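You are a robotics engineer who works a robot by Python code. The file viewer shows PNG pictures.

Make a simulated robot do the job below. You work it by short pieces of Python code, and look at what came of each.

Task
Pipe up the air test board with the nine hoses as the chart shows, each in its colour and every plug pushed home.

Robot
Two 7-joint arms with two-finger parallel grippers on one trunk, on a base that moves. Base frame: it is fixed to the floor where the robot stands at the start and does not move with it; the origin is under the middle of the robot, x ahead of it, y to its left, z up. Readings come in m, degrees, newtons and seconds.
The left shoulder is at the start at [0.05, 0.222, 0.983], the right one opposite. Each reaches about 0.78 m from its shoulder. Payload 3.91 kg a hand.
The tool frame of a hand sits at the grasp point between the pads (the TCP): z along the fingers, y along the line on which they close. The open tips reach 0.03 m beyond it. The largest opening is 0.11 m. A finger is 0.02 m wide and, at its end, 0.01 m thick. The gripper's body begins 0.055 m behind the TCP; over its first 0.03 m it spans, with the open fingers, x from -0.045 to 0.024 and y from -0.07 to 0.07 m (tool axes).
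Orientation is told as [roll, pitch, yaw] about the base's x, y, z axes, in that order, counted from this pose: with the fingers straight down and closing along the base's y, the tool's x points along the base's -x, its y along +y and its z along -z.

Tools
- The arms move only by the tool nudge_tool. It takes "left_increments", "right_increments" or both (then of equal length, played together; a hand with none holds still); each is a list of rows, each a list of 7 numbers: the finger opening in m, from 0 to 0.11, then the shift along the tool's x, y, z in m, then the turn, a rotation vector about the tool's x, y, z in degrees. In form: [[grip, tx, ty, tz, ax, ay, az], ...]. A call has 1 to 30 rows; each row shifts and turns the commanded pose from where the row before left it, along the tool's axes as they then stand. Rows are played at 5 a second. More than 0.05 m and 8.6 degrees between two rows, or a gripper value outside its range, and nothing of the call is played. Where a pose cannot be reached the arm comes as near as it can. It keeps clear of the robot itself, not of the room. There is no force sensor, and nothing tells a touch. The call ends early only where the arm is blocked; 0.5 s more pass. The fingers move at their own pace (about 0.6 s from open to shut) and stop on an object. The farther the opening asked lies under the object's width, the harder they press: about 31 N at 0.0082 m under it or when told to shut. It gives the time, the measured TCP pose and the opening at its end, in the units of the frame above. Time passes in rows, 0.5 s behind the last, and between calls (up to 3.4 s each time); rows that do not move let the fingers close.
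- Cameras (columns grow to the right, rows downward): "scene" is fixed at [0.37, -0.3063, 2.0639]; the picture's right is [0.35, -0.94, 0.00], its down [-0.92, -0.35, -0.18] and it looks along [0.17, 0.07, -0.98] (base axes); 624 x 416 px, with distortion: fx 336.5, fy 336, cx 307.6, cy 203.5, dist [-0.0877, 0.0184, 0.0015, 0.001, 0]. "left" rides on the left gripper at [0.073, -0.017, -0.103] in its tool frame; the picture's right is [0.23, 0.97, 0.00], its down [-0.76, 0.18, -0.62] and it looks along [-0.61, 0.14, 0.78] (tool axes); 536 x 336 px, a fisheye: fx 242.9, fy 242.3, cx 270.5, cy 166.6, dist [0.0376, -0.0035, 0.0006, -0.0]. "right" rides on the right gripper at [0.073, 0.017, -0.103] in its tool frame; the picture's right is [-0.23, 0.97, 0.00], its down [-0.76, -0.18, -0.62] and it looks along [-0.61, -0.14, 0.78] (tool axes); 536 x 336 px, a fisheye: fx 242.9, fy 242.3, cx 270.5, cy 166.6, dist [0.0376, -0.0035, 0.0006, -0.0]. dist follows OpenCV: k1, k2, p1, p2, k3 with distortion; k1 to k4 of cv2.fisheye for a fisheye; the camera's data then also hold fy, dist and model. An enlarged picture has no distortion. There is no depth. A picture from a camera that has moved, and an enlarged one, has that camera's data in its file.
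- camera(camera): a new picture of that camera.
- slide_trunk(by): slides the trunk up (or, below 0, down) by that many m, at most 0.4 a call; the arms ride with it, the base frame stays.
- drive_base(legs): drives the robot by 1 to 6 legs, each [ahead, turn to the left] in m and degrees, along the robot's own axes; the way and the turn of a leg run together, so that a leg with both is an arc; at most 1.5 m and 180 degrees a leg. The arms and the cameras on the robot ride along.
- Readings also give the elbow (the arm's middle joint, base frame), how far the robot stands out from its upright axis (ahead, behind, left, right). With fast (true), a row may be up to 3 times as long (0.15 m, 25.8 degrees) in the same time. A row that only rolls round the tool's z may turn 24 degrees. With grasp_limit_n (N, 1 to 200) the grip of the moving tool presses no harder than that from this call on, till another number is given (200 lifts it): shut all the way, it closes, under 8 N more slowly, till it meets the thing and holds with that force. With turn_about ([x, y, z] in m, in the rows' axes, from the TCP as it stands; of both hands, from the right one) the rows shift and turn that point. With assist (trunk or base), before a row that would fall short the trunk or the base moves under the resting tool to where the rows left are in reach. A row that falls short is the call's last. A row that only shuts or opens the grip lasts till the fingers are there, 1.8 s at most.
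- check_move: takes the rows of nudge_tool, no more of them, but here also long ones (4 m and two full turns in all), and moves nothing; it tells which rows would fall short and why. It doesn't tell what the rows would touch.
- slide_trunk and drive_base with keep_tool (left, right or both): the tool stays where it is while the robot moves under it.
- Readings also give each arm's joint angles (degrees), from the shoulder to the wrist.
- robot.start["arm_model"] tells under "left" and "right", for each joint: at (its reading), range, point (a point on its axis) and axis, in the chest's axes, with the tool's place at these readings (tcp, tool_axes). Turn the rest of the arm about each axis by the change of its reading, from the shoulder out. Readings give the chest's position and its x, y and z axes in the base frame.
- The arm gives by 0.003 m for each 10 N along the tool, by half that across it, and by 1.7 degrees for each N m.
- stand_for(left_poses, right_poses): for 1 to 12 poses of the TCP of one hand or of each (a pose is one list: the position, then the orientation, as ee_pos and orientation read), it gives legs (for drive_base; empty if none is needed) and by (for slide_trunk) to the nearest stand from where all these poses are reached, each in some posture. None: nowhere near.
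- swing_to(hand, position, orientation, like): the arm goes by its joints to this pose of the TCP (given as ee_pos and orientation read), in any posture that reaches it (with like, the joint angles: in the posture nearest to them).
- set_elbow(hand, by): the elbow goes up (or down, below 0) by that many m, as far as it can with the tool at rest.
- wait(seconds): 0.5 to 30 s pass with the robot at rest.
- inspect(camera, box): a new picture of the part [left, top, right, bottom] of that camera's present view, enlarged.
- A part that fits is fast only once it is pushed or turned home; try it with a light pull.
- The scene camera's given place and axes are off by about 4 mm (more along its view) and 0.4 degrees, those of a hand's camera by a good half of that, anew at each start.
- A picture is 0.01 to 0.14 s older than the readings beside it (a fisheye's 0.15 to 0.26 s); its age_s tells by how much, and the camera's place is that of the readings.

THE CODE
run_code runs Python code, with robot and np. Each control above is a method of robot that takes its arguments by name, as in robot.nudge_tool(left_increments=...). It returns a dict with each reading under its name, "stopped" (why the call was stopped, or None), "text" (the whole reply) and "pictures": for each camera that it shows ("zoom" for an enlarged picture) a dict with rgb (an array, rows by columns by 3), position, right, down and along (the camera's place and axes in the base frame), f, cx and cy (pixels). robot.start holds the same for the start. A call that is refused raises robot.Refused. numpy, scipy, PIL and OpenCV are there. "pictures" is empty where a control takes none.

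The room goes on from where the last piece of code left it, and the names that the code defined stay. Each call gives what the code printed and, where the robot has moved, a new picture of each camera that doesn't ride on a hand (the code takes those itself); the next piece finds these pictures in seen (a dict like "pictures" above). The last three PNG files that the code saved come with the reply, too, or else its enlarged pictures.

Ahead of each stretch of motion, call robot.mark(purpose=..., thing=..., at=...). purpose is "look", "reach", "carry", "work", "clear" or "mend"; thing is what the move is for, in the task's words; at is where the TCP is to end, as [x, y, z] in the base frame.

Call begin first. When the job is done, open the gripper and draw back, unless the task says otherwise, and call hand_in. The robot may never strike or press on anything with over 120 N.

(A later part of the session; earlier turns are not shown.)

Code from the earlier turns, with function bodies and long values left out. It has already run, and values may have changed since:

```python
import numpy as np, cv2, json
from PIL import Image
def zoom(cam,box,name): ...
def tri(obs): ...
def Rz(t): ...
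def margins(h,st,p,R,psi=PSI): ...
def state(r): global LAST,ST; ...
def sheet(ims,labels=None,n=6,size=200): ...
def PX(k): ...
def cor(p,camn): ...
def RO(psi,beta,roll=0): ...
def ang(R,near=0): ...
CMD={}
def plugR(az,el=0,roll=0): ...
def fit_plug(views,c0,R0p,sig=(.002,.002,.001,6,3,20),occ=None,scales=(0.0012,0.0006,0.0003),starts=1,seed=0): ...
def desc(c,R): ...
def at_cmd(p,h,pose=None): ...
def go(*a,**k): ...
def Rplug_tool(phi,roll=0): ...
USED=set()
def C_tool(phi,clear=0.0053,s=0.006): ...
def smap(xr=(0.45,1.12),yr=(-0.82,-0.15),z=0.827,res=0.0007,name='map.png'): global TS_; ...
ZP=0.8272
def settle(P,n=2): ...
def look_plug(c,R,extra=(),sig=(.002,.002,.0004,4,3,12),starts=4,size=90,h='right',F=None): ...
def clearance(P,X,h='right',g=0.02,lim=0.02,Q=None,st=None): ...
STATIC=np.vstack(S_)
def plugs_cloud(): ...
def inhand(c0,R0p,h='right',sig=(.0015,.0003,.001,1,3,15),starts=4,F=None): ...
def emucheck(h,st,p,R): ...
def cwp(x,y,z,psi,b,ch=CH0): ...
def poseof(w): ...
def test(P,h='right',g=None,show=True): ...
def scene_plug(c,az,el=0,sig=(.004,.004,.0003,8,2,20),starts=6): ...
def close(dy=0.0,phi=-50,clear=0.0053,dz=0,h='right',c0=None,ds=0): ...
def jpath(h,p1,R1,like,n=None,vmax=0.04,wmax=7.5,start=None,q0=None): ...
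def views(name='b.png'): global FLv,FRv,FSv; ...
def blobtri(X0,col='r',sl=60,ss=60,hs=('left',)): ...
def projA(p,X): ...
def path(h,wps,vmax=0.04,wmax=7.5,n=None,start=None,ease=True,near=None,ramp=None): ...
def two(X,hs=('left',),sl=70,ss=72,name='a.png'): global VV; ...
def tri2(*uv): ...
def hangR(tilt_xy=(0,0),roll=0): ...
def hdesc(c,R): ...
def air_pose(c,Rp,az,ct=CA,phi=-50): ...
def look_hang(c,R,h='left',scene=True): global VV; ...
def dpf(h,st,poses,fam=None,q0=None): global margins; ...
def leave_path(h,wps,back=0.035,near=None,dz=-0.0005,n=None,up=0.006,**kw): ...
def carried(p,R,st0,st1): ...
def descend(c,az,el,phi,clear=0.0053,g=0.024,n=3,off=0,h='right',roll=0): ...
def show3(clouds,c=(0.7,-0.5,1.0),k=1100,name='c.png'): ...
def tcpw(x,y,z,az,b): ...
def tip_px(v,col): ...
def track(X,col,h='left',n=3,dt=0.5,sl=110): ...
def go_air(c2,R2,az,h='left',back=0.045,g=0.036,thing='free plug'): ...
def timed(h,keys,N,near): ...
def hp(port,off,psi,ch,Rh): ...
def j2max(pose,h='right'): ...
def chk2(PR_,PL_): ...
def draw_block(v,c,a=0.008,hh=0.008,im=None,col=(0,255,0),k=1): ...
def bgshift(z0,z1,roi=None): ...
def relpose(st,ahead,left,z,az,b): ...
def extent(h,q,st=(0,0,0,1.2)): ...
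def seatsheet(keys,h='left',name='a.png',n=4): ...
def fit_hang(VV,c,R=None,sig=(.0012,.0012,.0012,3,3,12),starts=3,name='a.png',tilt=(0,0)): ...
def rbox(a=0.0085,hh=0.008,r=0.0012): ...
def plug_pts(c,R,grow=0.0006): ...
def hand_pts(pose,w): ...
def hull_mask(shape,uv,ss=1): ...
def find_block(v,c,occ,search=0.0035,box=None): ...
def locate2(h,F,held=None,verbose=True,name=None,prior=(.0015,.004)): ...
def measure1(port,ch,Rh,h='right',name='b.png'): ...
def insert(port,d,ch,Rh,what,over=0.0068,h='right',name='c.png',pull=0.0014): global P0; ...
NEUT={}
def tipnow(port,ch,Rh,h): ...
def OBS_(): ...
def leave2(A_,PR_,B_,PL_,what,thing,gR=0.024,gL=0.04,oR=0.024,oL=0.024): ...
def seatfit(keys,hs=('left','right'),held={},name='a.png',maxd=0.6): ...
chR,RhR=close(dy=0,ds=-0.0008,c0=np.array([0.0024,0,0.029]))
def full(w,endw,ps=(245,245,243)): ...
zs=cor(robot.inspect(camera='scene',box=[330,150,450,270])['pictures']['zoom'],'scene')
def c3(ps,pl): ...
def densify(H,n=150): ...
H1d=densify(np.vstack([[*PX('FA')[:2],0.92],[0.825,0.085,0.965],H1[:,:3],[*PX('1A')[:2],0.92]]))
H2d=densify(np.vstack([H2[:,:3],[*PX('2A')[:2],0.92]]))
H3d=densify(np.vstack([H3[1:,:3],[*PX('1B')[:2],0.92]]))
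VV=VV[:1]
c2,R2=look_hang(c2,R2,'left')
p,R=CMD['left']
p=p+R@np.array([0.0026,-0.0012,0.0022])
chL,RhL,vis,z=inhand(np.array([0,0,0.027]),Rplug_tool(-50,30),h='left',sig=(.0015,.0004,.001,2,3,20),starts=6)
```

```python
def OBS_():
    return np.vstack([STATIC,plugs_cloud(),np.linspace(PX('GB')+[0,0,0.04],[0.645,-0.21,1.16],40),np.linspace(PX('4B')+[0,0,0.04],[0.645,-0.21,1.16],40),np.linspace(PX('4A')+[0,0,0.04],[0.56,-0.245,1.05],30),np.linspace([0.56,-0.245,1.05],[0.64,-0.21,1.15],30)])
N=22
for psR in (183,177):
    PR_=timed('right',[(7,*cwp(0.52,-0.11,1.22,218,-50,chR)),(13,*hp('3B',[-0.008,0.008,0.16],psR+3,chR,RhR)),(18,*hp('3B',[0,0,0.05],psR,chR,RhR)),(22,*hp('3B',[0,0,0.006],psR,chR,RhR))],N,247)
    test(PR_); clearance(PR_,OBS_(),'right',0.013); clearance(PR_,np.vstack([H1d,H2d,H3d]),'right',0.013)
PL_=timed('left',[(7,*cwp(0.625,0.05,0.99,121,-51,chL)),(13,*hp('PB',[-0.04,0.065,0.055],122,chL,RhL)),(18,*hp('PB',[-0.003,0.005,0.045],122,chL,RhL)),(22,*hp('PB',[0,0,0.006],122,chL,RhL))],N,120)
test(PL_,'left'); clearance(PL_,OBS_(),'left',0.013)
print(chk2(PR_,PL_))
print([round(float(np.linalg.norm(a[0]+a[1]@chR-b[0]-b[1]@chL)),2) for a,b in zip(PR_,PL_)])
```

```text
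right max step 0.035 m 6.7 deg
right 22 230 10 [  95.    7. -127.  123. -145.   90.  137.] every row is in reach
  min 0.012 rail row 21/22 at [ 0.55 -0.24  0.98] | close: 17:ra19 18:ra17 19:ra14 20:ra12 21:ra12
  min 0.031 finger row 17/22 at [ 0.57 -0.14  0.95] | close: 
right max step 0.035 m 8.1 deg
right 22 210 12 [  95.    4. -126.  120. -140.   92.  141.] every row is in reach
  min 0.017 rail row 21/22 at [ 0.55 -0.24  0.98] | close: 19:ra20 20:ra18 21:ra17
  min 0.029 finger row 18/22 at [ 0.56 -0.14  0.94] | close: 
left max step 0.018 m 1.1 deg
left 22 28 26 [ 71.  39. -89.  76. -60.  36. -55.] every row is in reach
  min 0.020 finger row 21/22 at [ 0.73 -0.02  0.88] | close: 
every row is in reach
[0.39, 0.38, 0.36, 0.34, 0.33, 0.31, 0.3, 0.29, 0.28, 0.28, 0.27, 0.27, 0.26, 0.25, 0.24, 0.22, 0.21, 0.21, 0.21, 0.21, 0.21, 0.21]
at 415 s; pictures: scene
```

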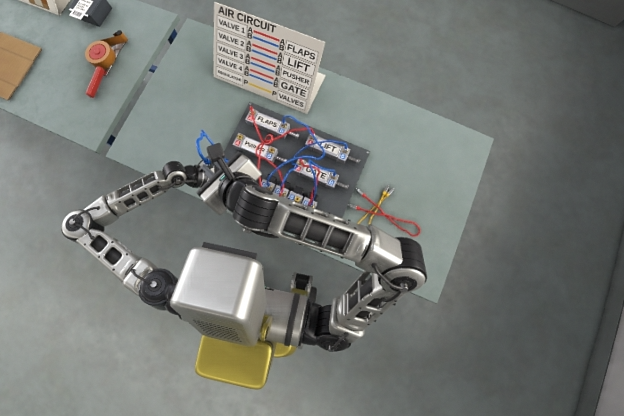

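```python
psR=180
PR_=timed('right',[(7,*cwp(0.52,-0.11,1.22,218,-50,chR)),(13,*hp('3B',[-0.008,0.008,0.16],psR+4,chR,RhR)),(18,*hp('3B',[0,0,0.05],psR,chR,RhR)),(22,*hp('3B',[0,0,0.006],psR,chR,RhR))],N,247)
t=chk2(PR_,PL_); print(t)
if 'short' not in t:
    robot.mark(purpose='carry',thing='blue hose valve 3 B - PUSHER B',at=PL_[-1][0].tolist())
    go(right=settle(PR_,1),left=settle(PL_,1),gr=0.0,gl=0.0); views('b.png')
    zoom('scene',[225,105,335,215],'a')
```

```text
right max step 0.035 m 7.1 deg
every row is in reach
right t=419.8 cmd [ 0.5585 -0.1895  0.9258] err mm [ 0.5 -0.3 -0.3] deg [-0.13 -0.19  0.22] w 0.0123 q [ 100    1 -132  122 -139   87  145] elb [ 0.54 -0.36  1.24] chest 1.202
left t=419.8 cmd [ 0.7108 -0.0158  0.9274] err mm [-1.1 -0.2  0.7] deg [ 0.27  0.08 -0.21] w 0.0123 q [ 69  40 -85  76 -64  38 -53] elb [0.38 0.23 1.11] chest 1.202
a 1246.2 416.0 370.9 (414, 624, 3)
at 420 s; pictures: scene, b.png, a.png
```

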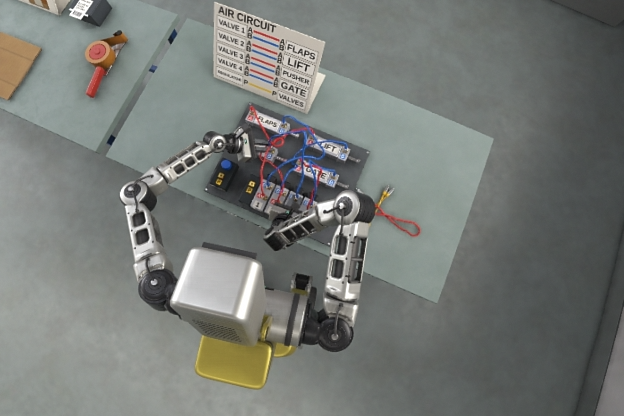

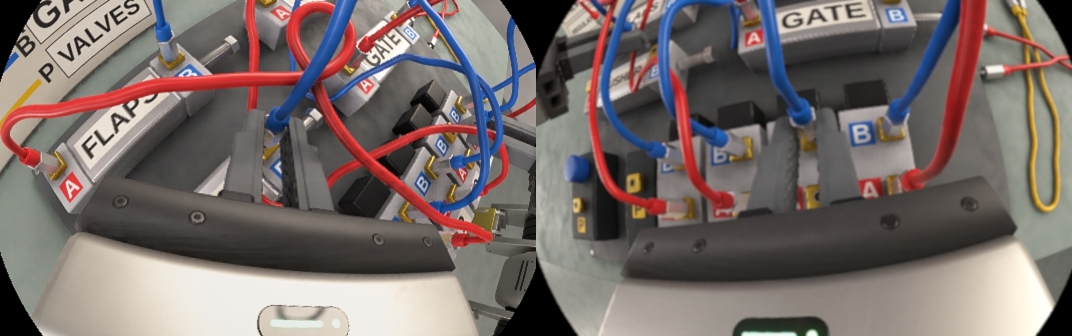

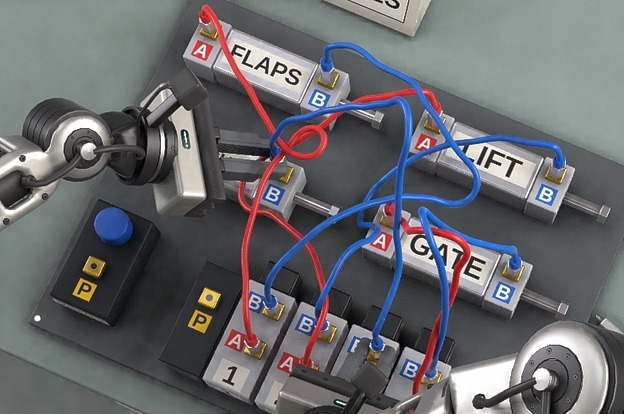

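```python
dL,chL,RhL=measure1('PB',chL,RhL,'left','b.png')
```

```text
left in hand c [-1.48 -0.05 28.45] phi -51.4 side -0.1 roll 29 tip [-18.67  -0.11  42.18] sc 0.260
left cam shift mm [0.76 0.23 1.65] deg [ 0.14  0.06 -0.19] FB:0.3 GA:0.4 GB:0.3 2A:0.3 2B:0.3 3A:0.3 4B:0.2
tool dev [0.5  0.52 1.55] tip-port [0.18 0.4  7.43] tilt [-0.3  0.2] axial change 0.14
at 420 s; pictures: c.png, b.png
```

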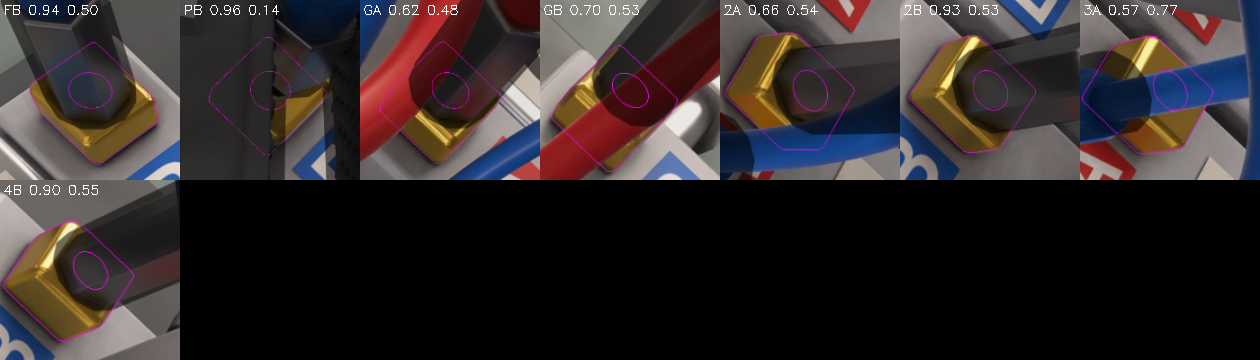

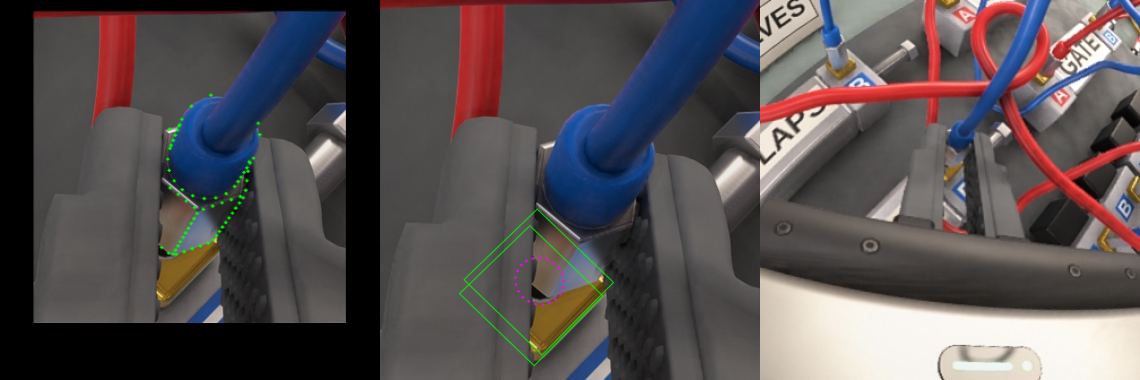

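```python
res=insert('PB',dL,chL,RhL,'blue hose into PUSHER B',over=0.0072,h='left')
```

```text
entered tip [ 0.08 -0.24 -3.39] dev [0.5 0.3 3.6] slide in hand 0.00
pressed tip [  0.31  -0.15 -10.06] dev [0.7 0.4 8.8] slide in hand 0.22
load mm 7.4
pulled tip [  0.17  -0.07 -10.07] dev [0.5 0.5 0.1] slide in hand 0.24
pull mm -1.4
at 424 s; pictures: scene, c.png
```

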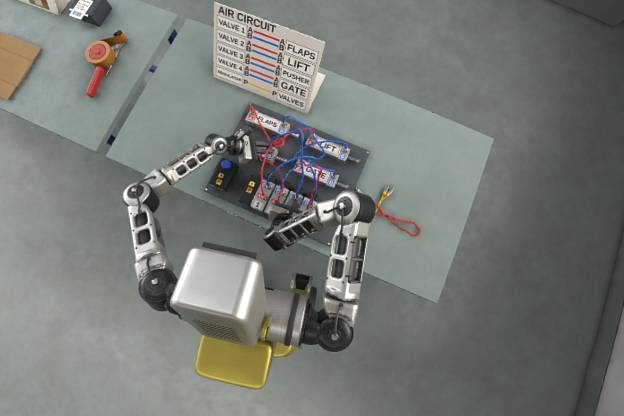

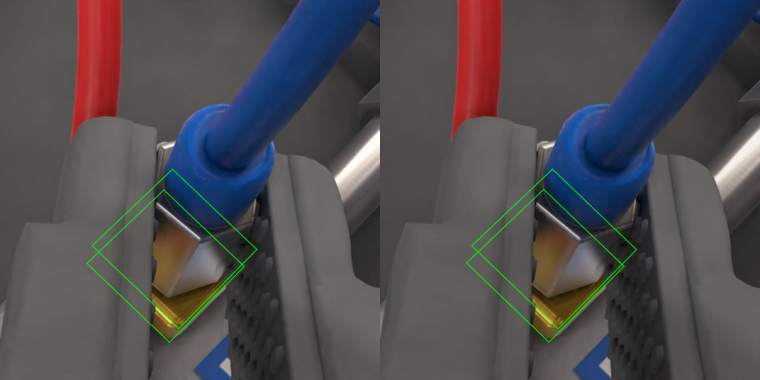

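```python
dR,chR,RhR=measure1('3B',chR,RhR,'right','b.png')
```

```text
right in hand c [ 2.97 -0.04 29.03] phi -49.4 side -0.2 roll 28 tip [-13.73  -0.12  43.35] sc 0.364
right cam shift mm [ 1.12  0.01 -0.39] deg [-0.09 -0.06  0.09] GA:0.9 RP:0.1 VP:0.2 1A:0.6 2B:0.4 3A:0.7 3B:1.0 4B:0.5
tool dev [ 1.21 -0.12 -0.38] tip-port [ 0.7  -0.08  5.78] tilt [-0.9  0.2] axial change -0.17
at 424 s; pictures: c.png, b.png
```

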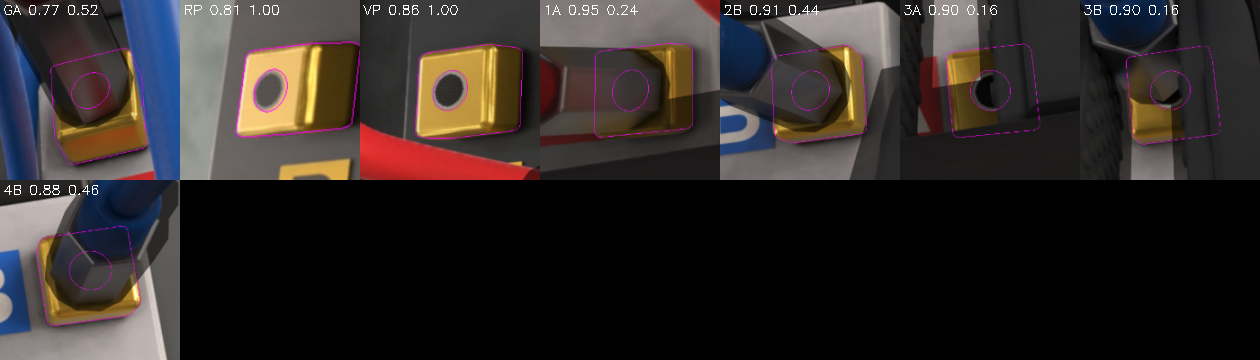

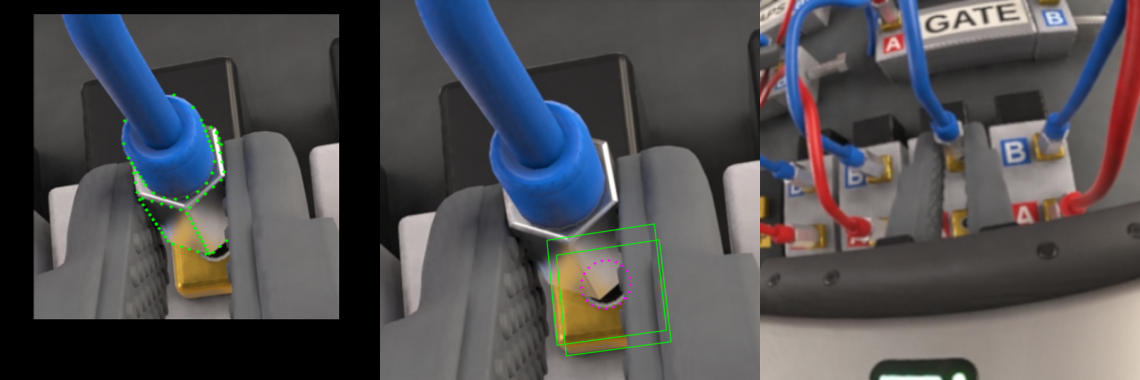

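```python
res=insert('3B',dR,chR,RhR,'blue hose into valve 3 B',over=0.0072,h='right'); print(USED,NEUT)
```

```text
entered tip [ 0.23  0.07 -3.02] dev [ 1.5 -0.1  2.1] slide in hand 0.00
pressed tip [ 0.04  0.27 -9.95] dev [1.6 0.  6.8] slide in hand -0.04
load mm 7.2
pulled tip [-0.21  0.23 -9.56] dev [ 1.3 -0.  -1.4] slide in hand -0.02
pull mm -1.0
{'GB', '2A', 'GA', '1A', '3B', '4B', '1B', '2B', 'PB', '4A', 'LA', 'LB', 'FA', 'FB'} {'left': -0.0014, 'right': -0.0014}
at 427 s; pictures: scene, c.png
```

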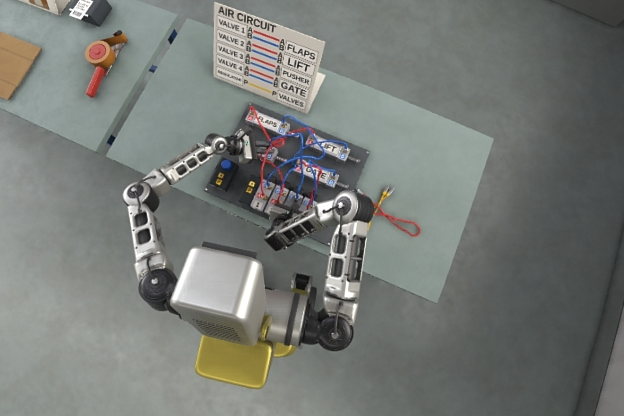

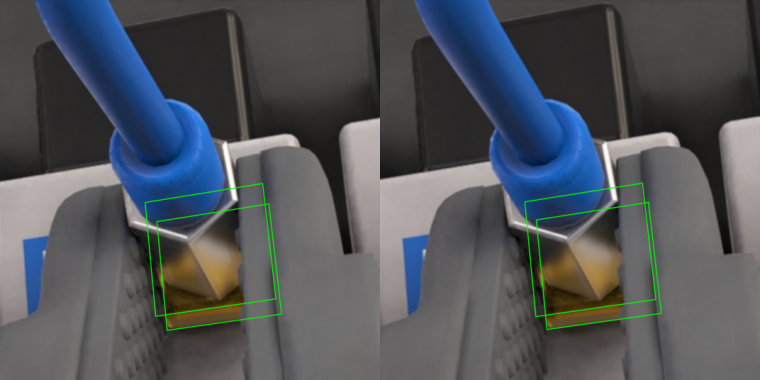

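```python
for i in range(2): tipnow('3B',chR,RhR,'right')
smap((0.42,0.86),(-0.80,-0.33),z=0.83,res=0.0005,name='map.png')
```

```text
right cam shift mm [ 1.67  0.09 -1.24] deg [-0.05  0.13  0.01] GA:0.4 RP:0.2 VP:0.3 1A:0.6 1B:0.2 2B:0.8 3A:0.5 4A:0.5 4B:0.5
tip [ 0.08  0.11 -9.59] dev [ 1.33 -0.03 -1.36] n 9 reading dev [ 0.3 -1.4 -1.7]
right cam shift mm [ 1.68  0.08 -1.23] deg [-0.04  0.13  0.01] GA:0.4 RP:0.2 VP:0.3 1A:0.6 1B:0.2 2B:0.8 3A:0.5 4A:0.5 4B:0.5
tip [ 0.08  0.11 -9.59] dev [ 1.33 -0.04 -1.36] n 9 reading dev [ 0.3 -1.4 -1.7]
at 427 s; pictures: map.png
```

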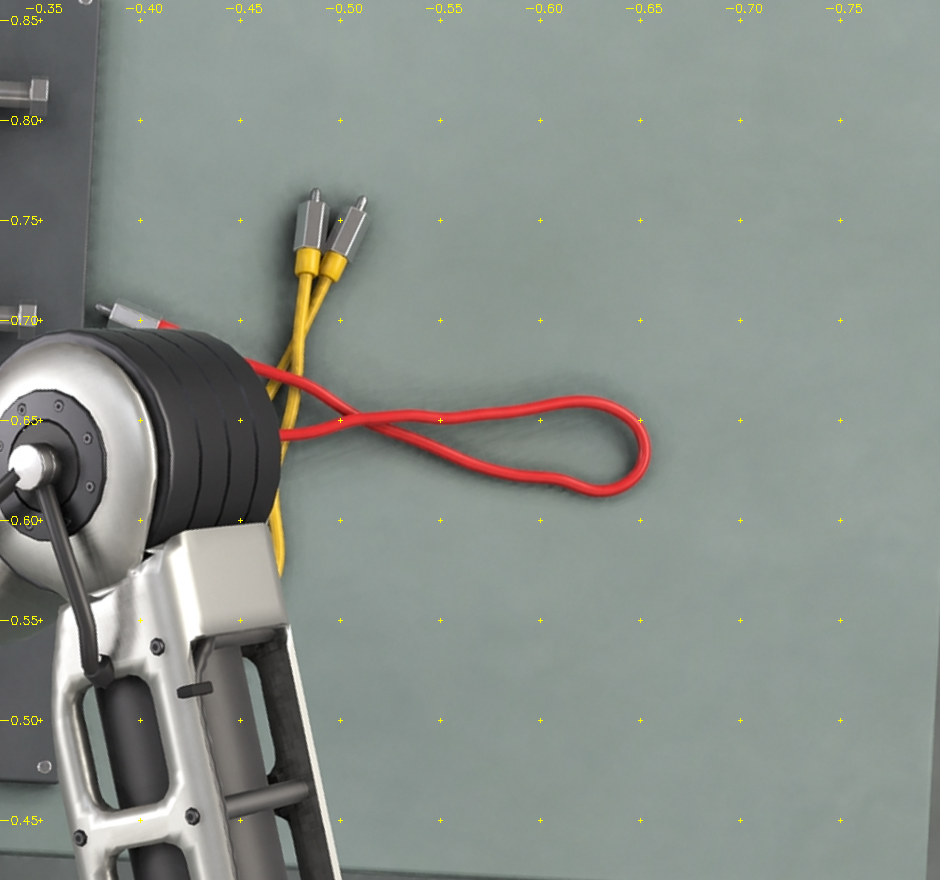

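```python
seatsheet(['2B','3B','4B','1B','2A','4A','GA','GB'],'left','a.png')
print(zs['rgb'].shape)
for c_,az_ in (((0.699,-0.397,ZP),65),((0.637,-0.39,ZP),91)):
    c1,R1,sc,vis=fit_plug([zs],np.array(c_),plugR(az_,0),sig=(.004,.004,.0003,8,2,20),starts=6,scales=(0.002,0.0012,0.0006)); print(desc(c1,R1),sc)
    Image.fromarray(sheet(vis,None,1,400)).save('b.png' if az_==65 else 'c.png')
```

```text
left cam shift mm [0.44 0.04 0.29] deg [ 0.01  0.02 -0.08] 
(414, 624, 3)
c [ 0.6997 -0.3967  0.8272] az 67.8 el -0.6 roll 4 0.29792277143861684
c [ 0.6385 -0.3902  0.8272] az 92.6 el -0.4 roll 4 0.2684969213423222
at 427 s; pictures: a.png, b.png, c.png
```

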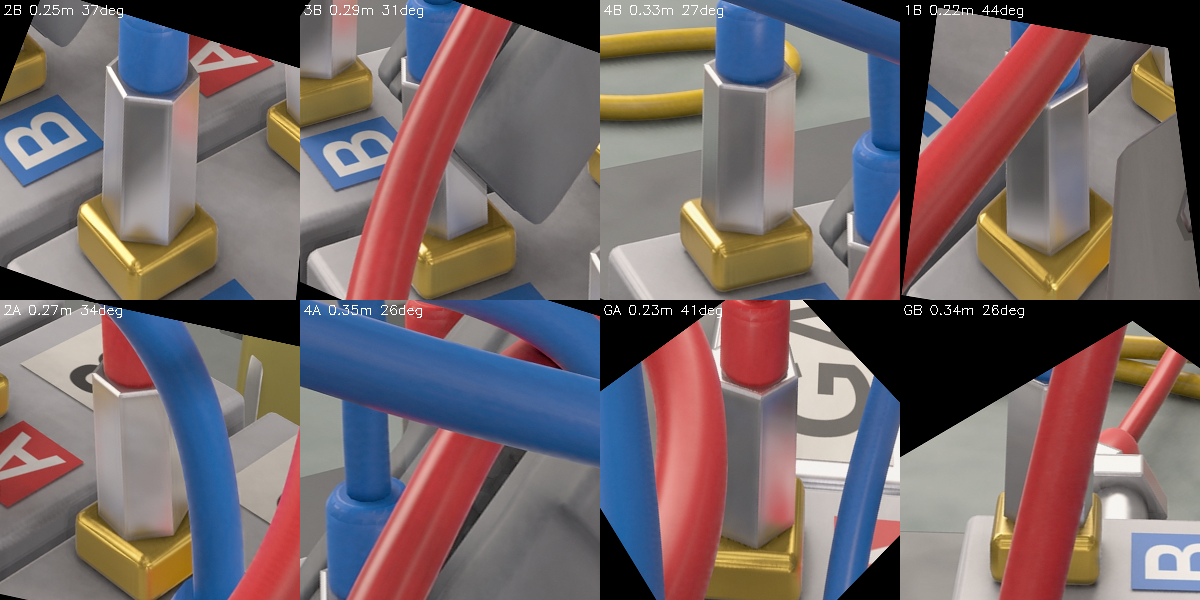

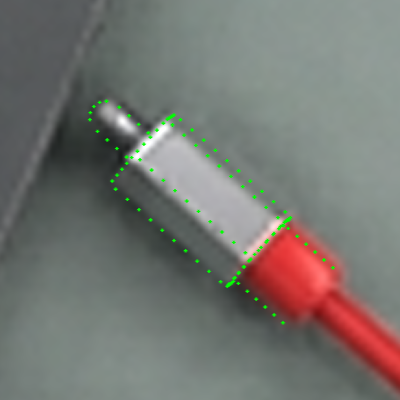

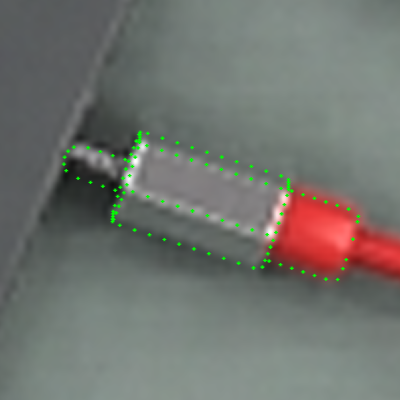

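```python
cands={}
for nm,c_,az_ in (('near',np.array([0.6385,-0.3902,ZP]),92.6),('far',np.array([0.6997,-0.3967,ZP]),67.8)):
    pg=c_-RO(az_,40)@C_tool(-50,0.0053)
    Q,m=margins('right',ST,pg,RO(az_,40)); Q=Q.reshape(-1,7); m=m.ravel(); ok=(m>3)&(Q[:,1]<90)&(Q[:,2]<0)
    print(nm); print(np.c_[Q[ok],m[ok]].round()[::max(1,ok.sum()//6)])
    A_,PR_=leave_path('right',[cwp(0.52,-0.19,1.0,180,-42),cwp(0.485,-0.26,1.09,170,-15),cwp(0.53,-0.40,1.05,135,15),(pg+[0,0,0.07],az_,40),(pg+[0,0,0.025],az_,40)],near=180,dz=NEUT['right'],back=0.035,up=0.01)
    test(A_+PR_)
```

```text
near
[[  91.   58. -134.   86.  154.  -39. -102.   10.]
 [  59.   64.  -87.   86.  122.  -51.  -84.   42.]
 [  28.   56.  -42.   86.  100.  -67.  -77.   48.]
 [  95.   55. -141.   86.  -19.   38.   73.    6.]
 [  66.   64.  -97.   86.  -52.   48.   93.   50.]
 [  33.   59.  -49.   86.  -76.   64.  102.   51.]
 [  18.   45.  -18.   86.  -94.   81.  104.   34.]]
right 26 366 8 [ 40.  63. -57.  89. -71.  62. 104.] every row is in reach
far
[[  91.   57. -134.   86.  155.  -23.  -84.    9.]
 [  60.   63.  -87.   86.  115.  -36.  -59.   49.]
 [  29.   56.  -43.   86.   93.  -52.  -53.   58.]
 [  95.   55. -141.   86.  -13.   22.   87.    6.]
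 [  67.   63.  -98.   86.  -59.   33.  118.   49.]
 [  34.   58.  -50.   86.  -83.   49.  126.   46.]
 [  19.   45.  -19.   86. -101.   66.  125.   47.]]
right 29 363 8 [ 42.  62. -58.  89. -80.  47. 129.] every row is in reach
at 427 s; pictures: scene
```

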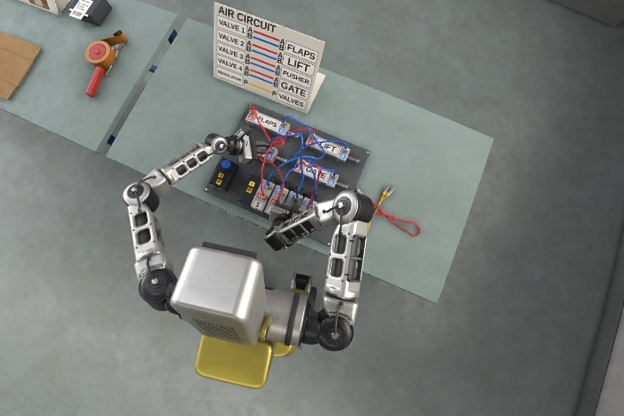

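```python
cR=np.array([0.6385,-0.3902,ZP]); azR=92.6; pg=cR-RO(azR,40)@C_tool(-50,0.0053)
A_,PR_=leave_path('right',[cwp(0.505,-0.195,0.99,180,-44),cwp(0.48,-0.27,1.06,168,-15),cwp(0.535,-0.40,1.02,132,15),(pg+[0,0,0.07],azR,40),(pg+[0,0,0.025],azR,40)],near=180,dz=NEUT['right'],back=0.035,up=0.01)
test(A_+PR_); clearance(PR_,OBS_(),'right',0.024,lim=0.03)
B_,PL_=leave_path('left',[cwp(0.665,0.055,0.985,122,-52),cwp(0.58,0.075,1.04,121,-55),(np.array([0.497,0.080,1.066]),120,-56)],near=122,dz=NEUT['left'],back=0.035,up=0.004,n=16)
test(B_+PL_,'left'); clearance(PL_,OBS_(),'left',0.024)
print(chk2(A_+PR_,B_+PL_))
```

```text
right 26 436 5 [ 40.  63. -57.  89. -71.  62. 104.] every row is in reach
  min 0.003 finger row 0/23 at [ 0.58 -0.19  0.92] | close: 0:fi3 1:fi25 22:fi27
left 19 132 20 [  2.  57.  12. 124. -76.  75. -39.] every row is in reach
  min 0.000 finger row 0/16 at [ 0.72 -0.03  0.9 ] | close: 0:fi0 1:fi11
every row is in reach
at 427 s; pictures: scene
```

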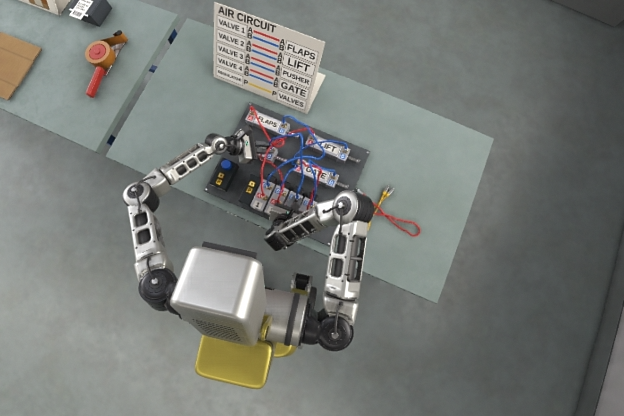

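```python
B_,PL_=leave_path('left',[cwp(0.665,0.055,0.985,122,-52),cwp(0.58,0.075,1.04,121,-55),(np.array([0.497,0.080,1.066]),120,-56)],near=122,dz=NEUT['left'],back=0.035,up=0.004,n=len(PR_))
ok=leave2(A_,PR_,B_,PL_,'plugs of the blue hose valve 3 B - PUSHER B','plug of the last red hose')
c1,R1,vis,v=look_plug(cR,plugR(azR,0,0))
Image.fromarray(sheet(vis+[v['rgb']],None,2,450)).save('a.png'); views('b.png')
```

```text
right t=433.9 cmd [ 0.6393 -0.4076  0.8758] err mm [ 0.3  1.2 -0.6] deg [0.1 0.  0.1] w 0.0244 q [  76   66 -105   90  -50   48   95] elb [ 0.43 -0.66  1.16] chest 1.198
left t=433.9 cmd [0.497 0.08  1.066] err mm [-0.8  1.1  0.4] deg [-0.29 -0.1  -0.08] w 0.0401 q [ 68  92 -74 124 -48  44 -58] elb [0.15 0.32 1.2 ] chest 1.198
c [ 0.6391 -0.392   0.8273] az 91.3 el 0.1 roll -5 sc 0.321
at 434 s; pictures: scene, a.png, b.png
```

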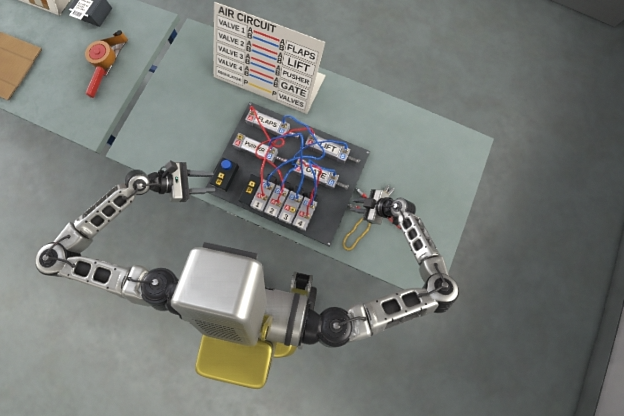

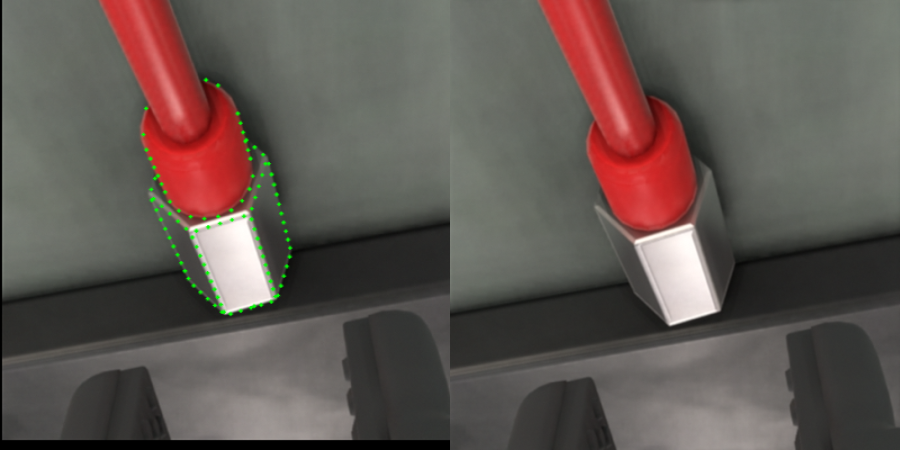

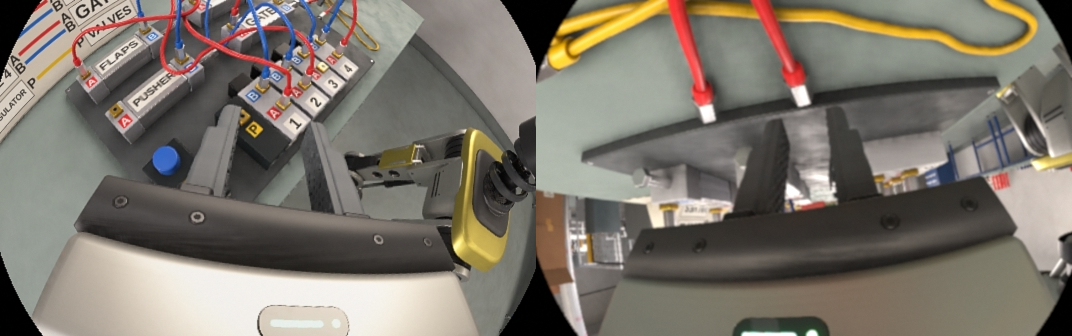

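```python
robot.mark(purpose='reach',thing='plug of the last red hose',at=(c1+[0,-0.017,0.024]).tolist())
ct=descend([0.6391,-0.3918,ZP],91.5,0,-50,clear=0.005,g=0.024,n=3,roll=-3)
```

```text
right t=435.0 cmd [ 0.6396 -0.4092  0.8511] err mm [-1.2  1.5 -0.5] deg [0.2  0.16 0.13] w 0.0244 q [  72   64 -104   87  -49   46   92] elb [ 0.43 -0.66  1.15] chest 1.198
c [ 0.6395 -0.3927  0.8269] az 92.1 el 1.3 roll -6 sc 0.297
in tool [ 2.9 -0.4 29.2] above corner 4.7, ahead 5.1
at 435 s; pictures: scene, b.png
```

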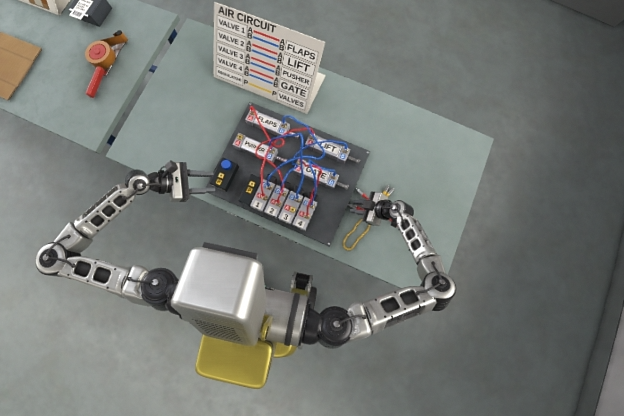

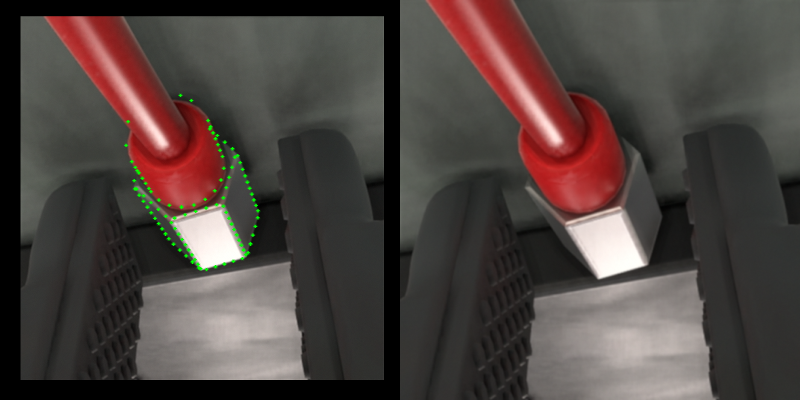

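```python
chR,RhR=close(dy=-0.0003,dz=-0.0003,ds=-0.0006,c0=np.array([0.0024,0,0.0293]))
```

```text
right t=435.9 cmd [ 0.6399 -0.4098  0.8508] err mm [-0.8  0.5  0. ] deg [0.2  0.08 0.06] w 0.0143 q [  72   64 -104   87  -48   46   92] elb [ 0.43 -0.65  1.15] chest 1.198
right in hand c [ 2.02  0.1  29.71] phi -49.5 side 0.2 roll -5 tip [-14.71   0.19  43.99] sc 0.345
at 436 s; pictures: scene, a.png
```

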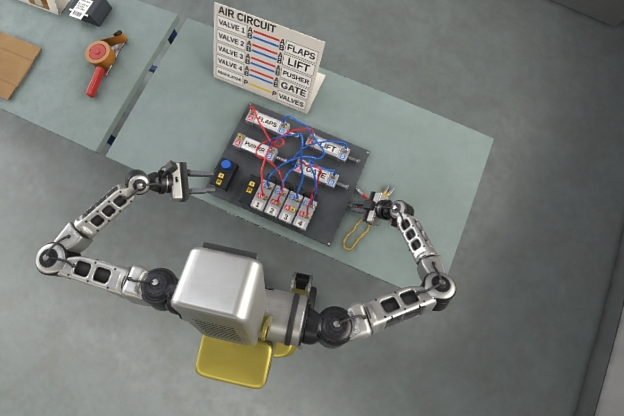

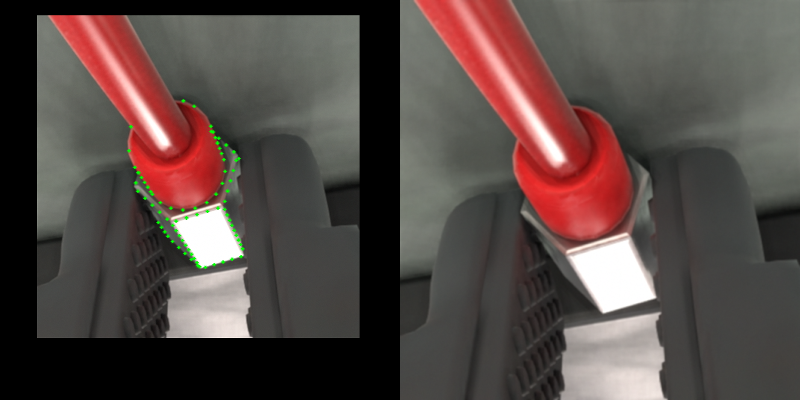

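```python
p0=CMD['right'][0]
P1=path('right',[(p0+[0,-0.006,0.03],94,38),cwp(0.63,-0.44,0.99,135,12),cwp(0.62,-0.46,1.14,198,-30),cwp(0.60,-0.455,1.28,232,-50),cwp(0.545,-0.45,1.375,245,-52)],near=92,ramp=(3,5))
P2=path('right',[cwp(0.515,-0.30,1.385,255,-52),cwp(0.52,-0.18,1.39,250,-50),cwp(0.53,-0.06,1.39,245,-50)],near=245,ramp=(6,6),start=P1[-1])
P3=path('right',[cwp(0.53,-0.15,1.15,215,-50),hp('3A',[0,0,0.09],195,chR,RhR),hp('3A',[0,0,0.006],195,chR,RhR)],near=245,start=P2[-1])
if test(P1+P2+P3) and test(P1):
    robot.mark(purpose='carry',thing='last red hose',at=P1[-1][0].tolist())
    go(right=settle(P1,1),gr=0.0)
    smap((0.35,0.86),(-0.80,-0.25),z=0.83,res=0.0006,name='map.png'); views('b.png')
```

```text
right 58 1117 1 [  95.    8. -131.  133. -155.   91.  136.] every row is in reach
right 29 518 9 [103.  70. -32.  96. -56. 106.  -4.] every row is in reach
right t=442.1 cmd [ 0.5348 -0.4718  1.3913] err mm [ 0.6 -0.3  0.6] deg [-0.39  0.11 -0.08] w 0.0143 q [133  78 -72  96 -47  98 -12] elb [ 0.35 -0.69  1.26] chest 1.202
at 444 s; pictures: scene, map.png, b.png
```

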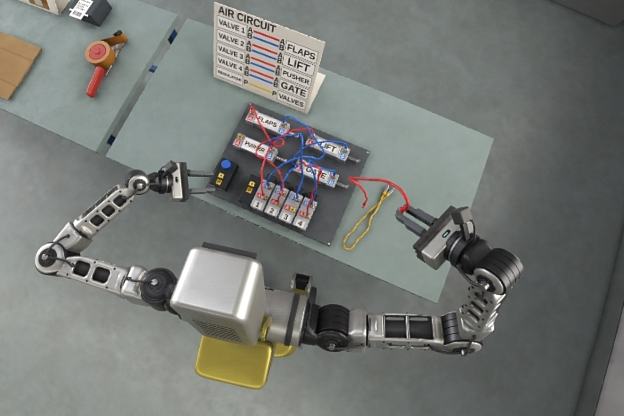

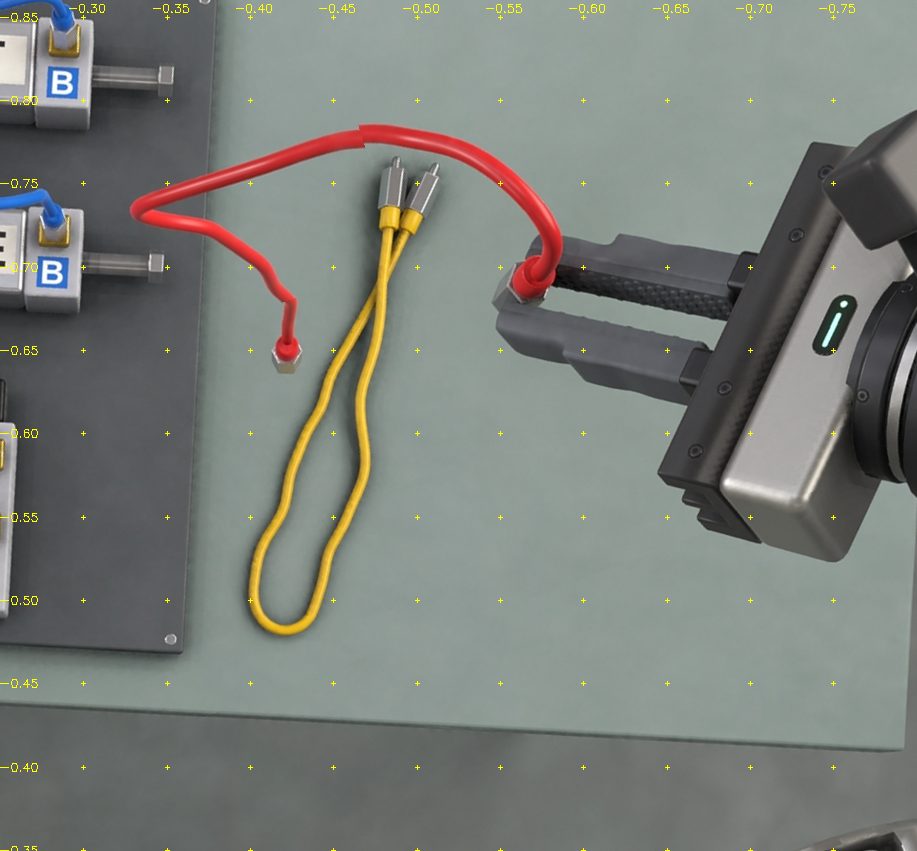

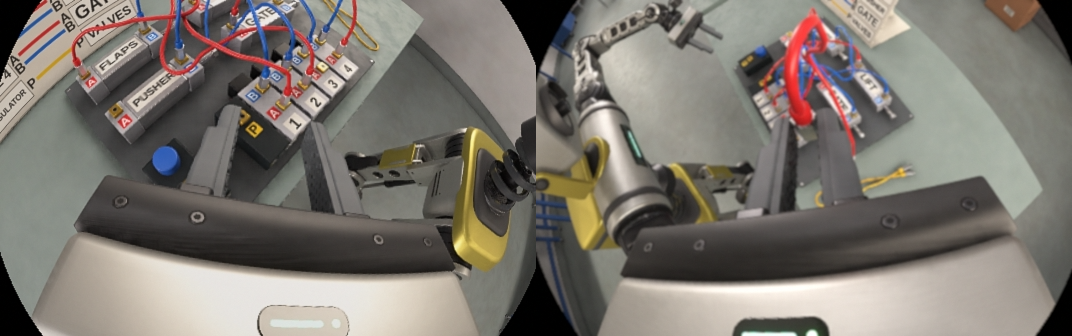

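```python
zs=cor(robot.inspect(camera='scene',box=[330,150,450,270])['pictures']['zoom'],'scene')
zr=at_cmd(robot.inspect(camera='right',box=[200,0,370,170])['pictures']['zoom'],'right')
zl=at_cmd(robot.inspect(camera='left',box=[290,0,450,120])['pictures']['zoom'],'left')
Image.fromarray(zs['rgb']).save('a.png');Image.fromarray(zr['rgb']).save('b.png');Image.fromarray(zl['rgb']).save('c.png')
```

```text
at 444 s; pictures: a.png, b.png, c.png
```

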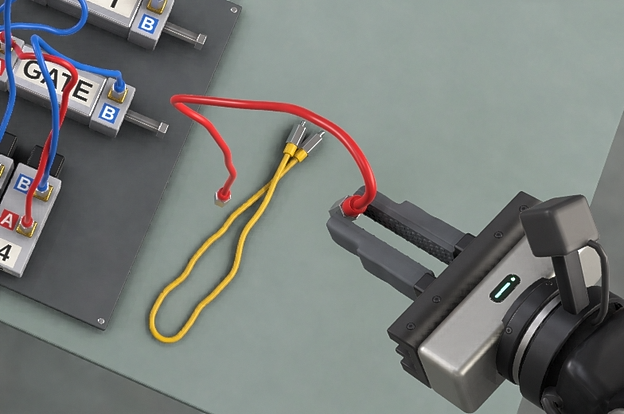

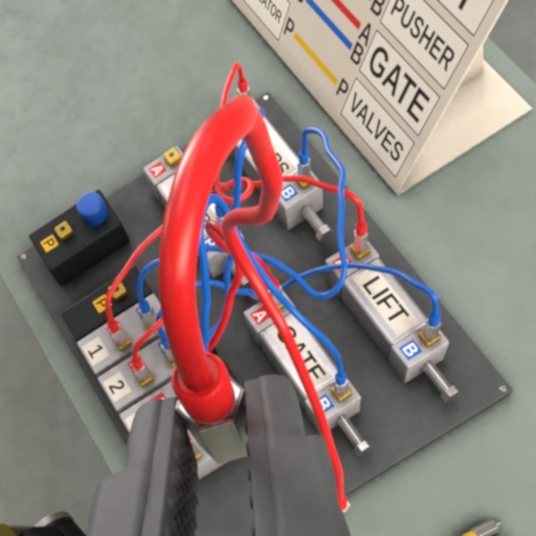

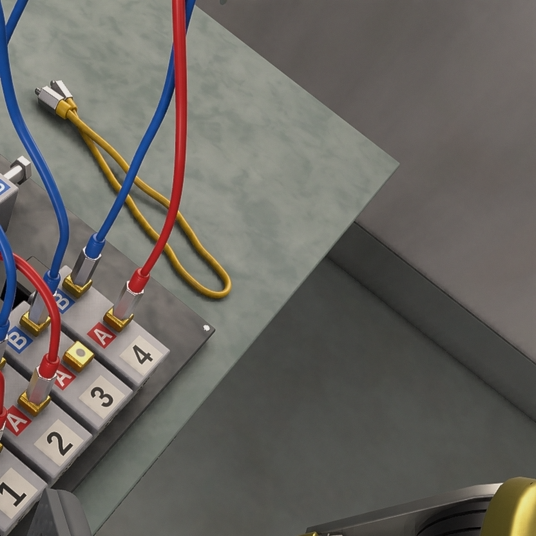

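```python
cH=CMD['right'][0]+CMD['right'][1]@chR; HG=[]
for nm,a,b in (('collar',(224,192),(340,500)),('low',(228,160),(318,410)),('mid',(203,120),(270,305)),('bulge',(175,100),(228,222)),('top',(300,110),(245,110))):
    X,e=tri([(zs,*a),(zr,*b)]); print(nm,X.round(3),(X-cH).round(3),e); HG.append(X-cH)
HG=np.array(HG)
for ps in (282,):
    P2=path('right',[cwp(0.495,-0.42,1.385,ps-15,-52),cwp(0.48,-0.32,1.39,ps,-52),cwp(0.48,-0.20,1.39,ps-3,-52),cwp(0.485,-0.11,1.385,262,-51),cwp(0.49,-0.05,1.38,247,-50)],near=243,ramp=(6,6),vmax=0.035,wmax=6)
    test(P2)
    for p,R in P2[::3]:
        a=ang(R,250)[0]-245; c=p+R@chR; W=c+HG@Rz(np.array(np.radians(a))).T; print(W[[0,2,3]].round(3).tolist())
```

```text
collar [ 0.612 -0.41   1.03 ] [ 0.066  0.039 -0.345] [0.0005, 0.0005]
low [ 0.607 -0.39   1.174] [ 0.061  0.059 -0.201] [0.0032, 0.0032]
mid [ 0.607 -0.357  1.243] [ 0.062  0.093 -0.132] [0.0, 0.0]
bulge [ 0.606 -0.331  1.277] [ 0.06   0.118 -0.098] [0.001, 0.001]
top [ 0.59  -0.4    1.394] [0.044 0.049 0.02 ] [0.0007, 0.0007]
right 21 151 13 [144.  21. -86.  96. -60.  60.  30.] every row is in reach
[[0.608, -0.409, 1.031], [0.603, -0.356, 1.243], [0.601, -0.33, 1.277]]
[[0.577, -0.392, 1.035], [0.564, -0.34, 1.248], [0.558, -0.315, 1.281]]
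[[0.531, -0.337, 1.042], [0.503, -0.291, 1.255], [0.49, -0.269, 1.288]]
[[0.509, -0.229, 1.045], [0.474, -0.189, 1.258], [0.457, -0.169, 1.292]]
[[0.513, -0.126, 1.045], [0.48, -0.083, 1.258], [0.464, -0.063, 1.291]]
[[0.537, -0.052, 1.04], [0.517, -0.002, 1.253], [0.508, 0.022, 1.286]]
[[0.552, -0.015, 1.036], [0.543, 0.038, 1.249], [0.539, 0.063, 1.283]]
at 444 s; pictures: scene
```

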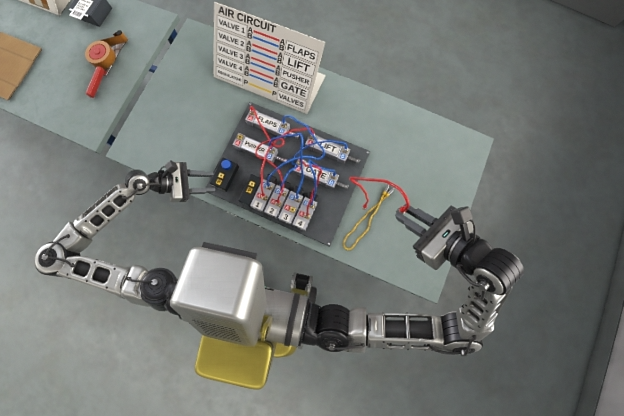

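```python
ps=280
P2=path('right',[cwp(0.495,-0.42,1.38,ps-14,-52),cwp(0.478,-0.32,1.385,ps,-52),cwp(0.478,-0.20,1.385,ps-3,-52),cwp(0.482,-0.11,1.38,260,-51),cwp(0.485,-0.04,1.372,244,-50)],near=243,ramp=(6,6),vmax=0.035,wmax=6)
if test(P2):
    robot.mark(purpose='carry',thing='last red hose',at=P2[-1][0].tolist())
    go(right=settle(P2,1),gr=0.0); views('b.png')
```

```text
right 21 159 14 [142.  18. -83.  97. -66.  62.  38.] every row is in reach
right t=448.8 cmd [ 0.4747 -0.0611  1.3891] err mm [ 2.2  0.6 -0.9] deg [ 0.3  -0.07  0.08] w 0.0143 q [152  19 -95  97 -54  53  32] elb [ 0.4  -0.48  1.46] chest 1.201
at 449 s; pictures: scene, b.png
```

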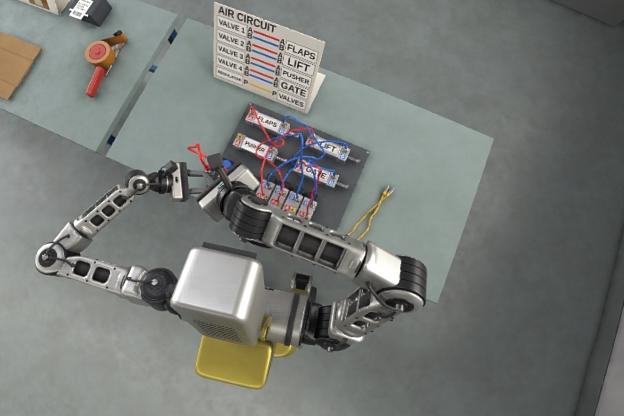

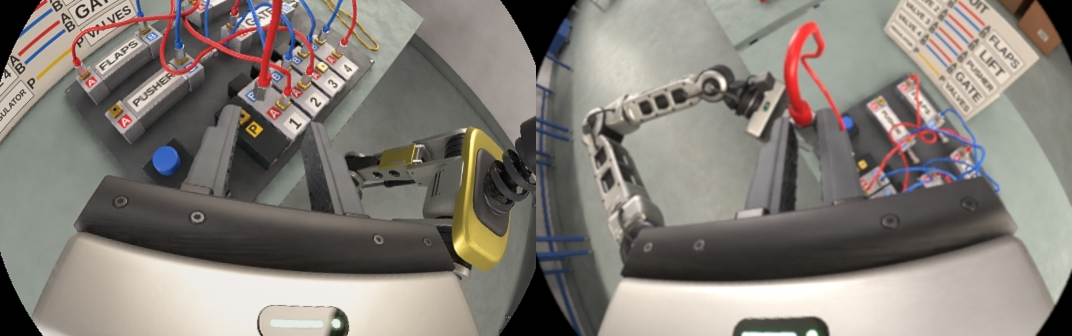

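```python
two(np.array([0.552,-0.003,1.005]),hs=('left','right'),sl=80)
```

```text
[500, 500, 754]
at 450 s; pictures: a.png
```

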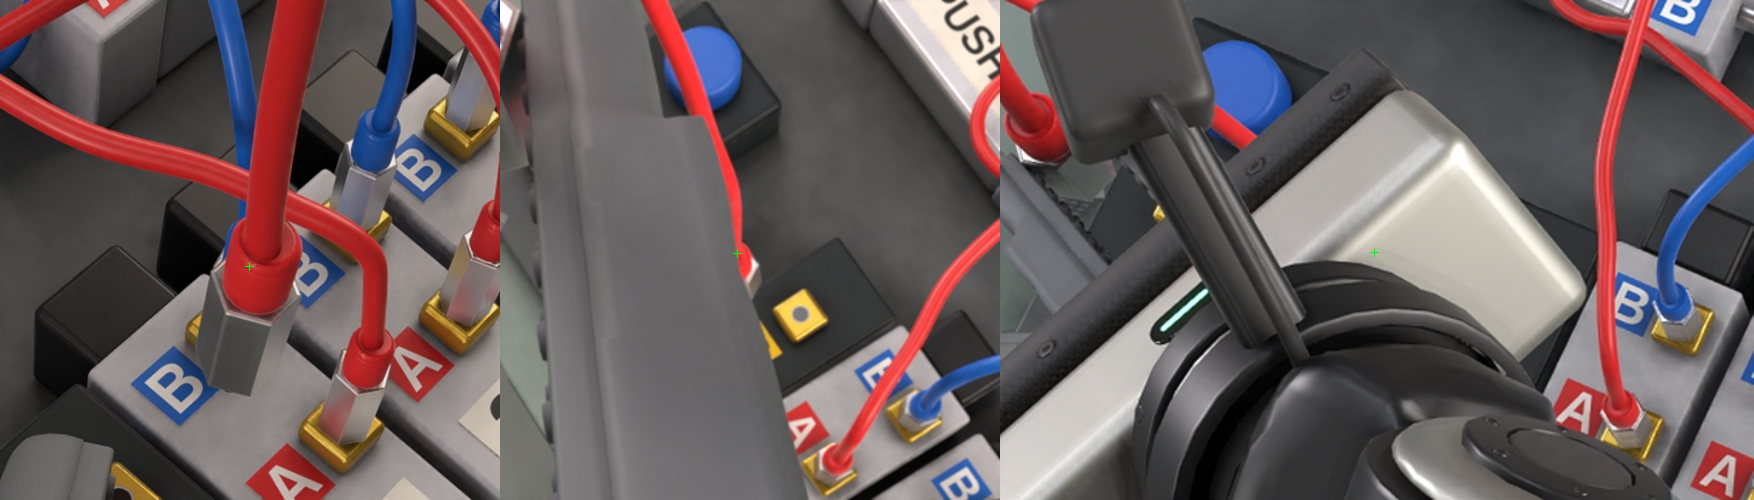

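```python
Xc,e=tri2((265,245),(500+237,255)); print(Xc.round(4),e)
X=Xc-[0.003,0,0.023]
two(X,hs=('left',),sl=70,name='c.png'); VV=VV[:1]
c2,R2=fit_hang(VV,X,sig=(.002,.002,.002,6,6,12),tilt=(-0.05,0.05))
```

```text
[ 0.5508 -0.0041  1.0104] [0.0001, 0.0001]
[500, 754]
c [ 0.5506 -0.0045  0.9895] lean xy [ 0.8 -3. ] deg, flats az 56 sc [0.3, 0.334, 0.324, 0.312]
at 450 s; pictures: c.png, a.png
```

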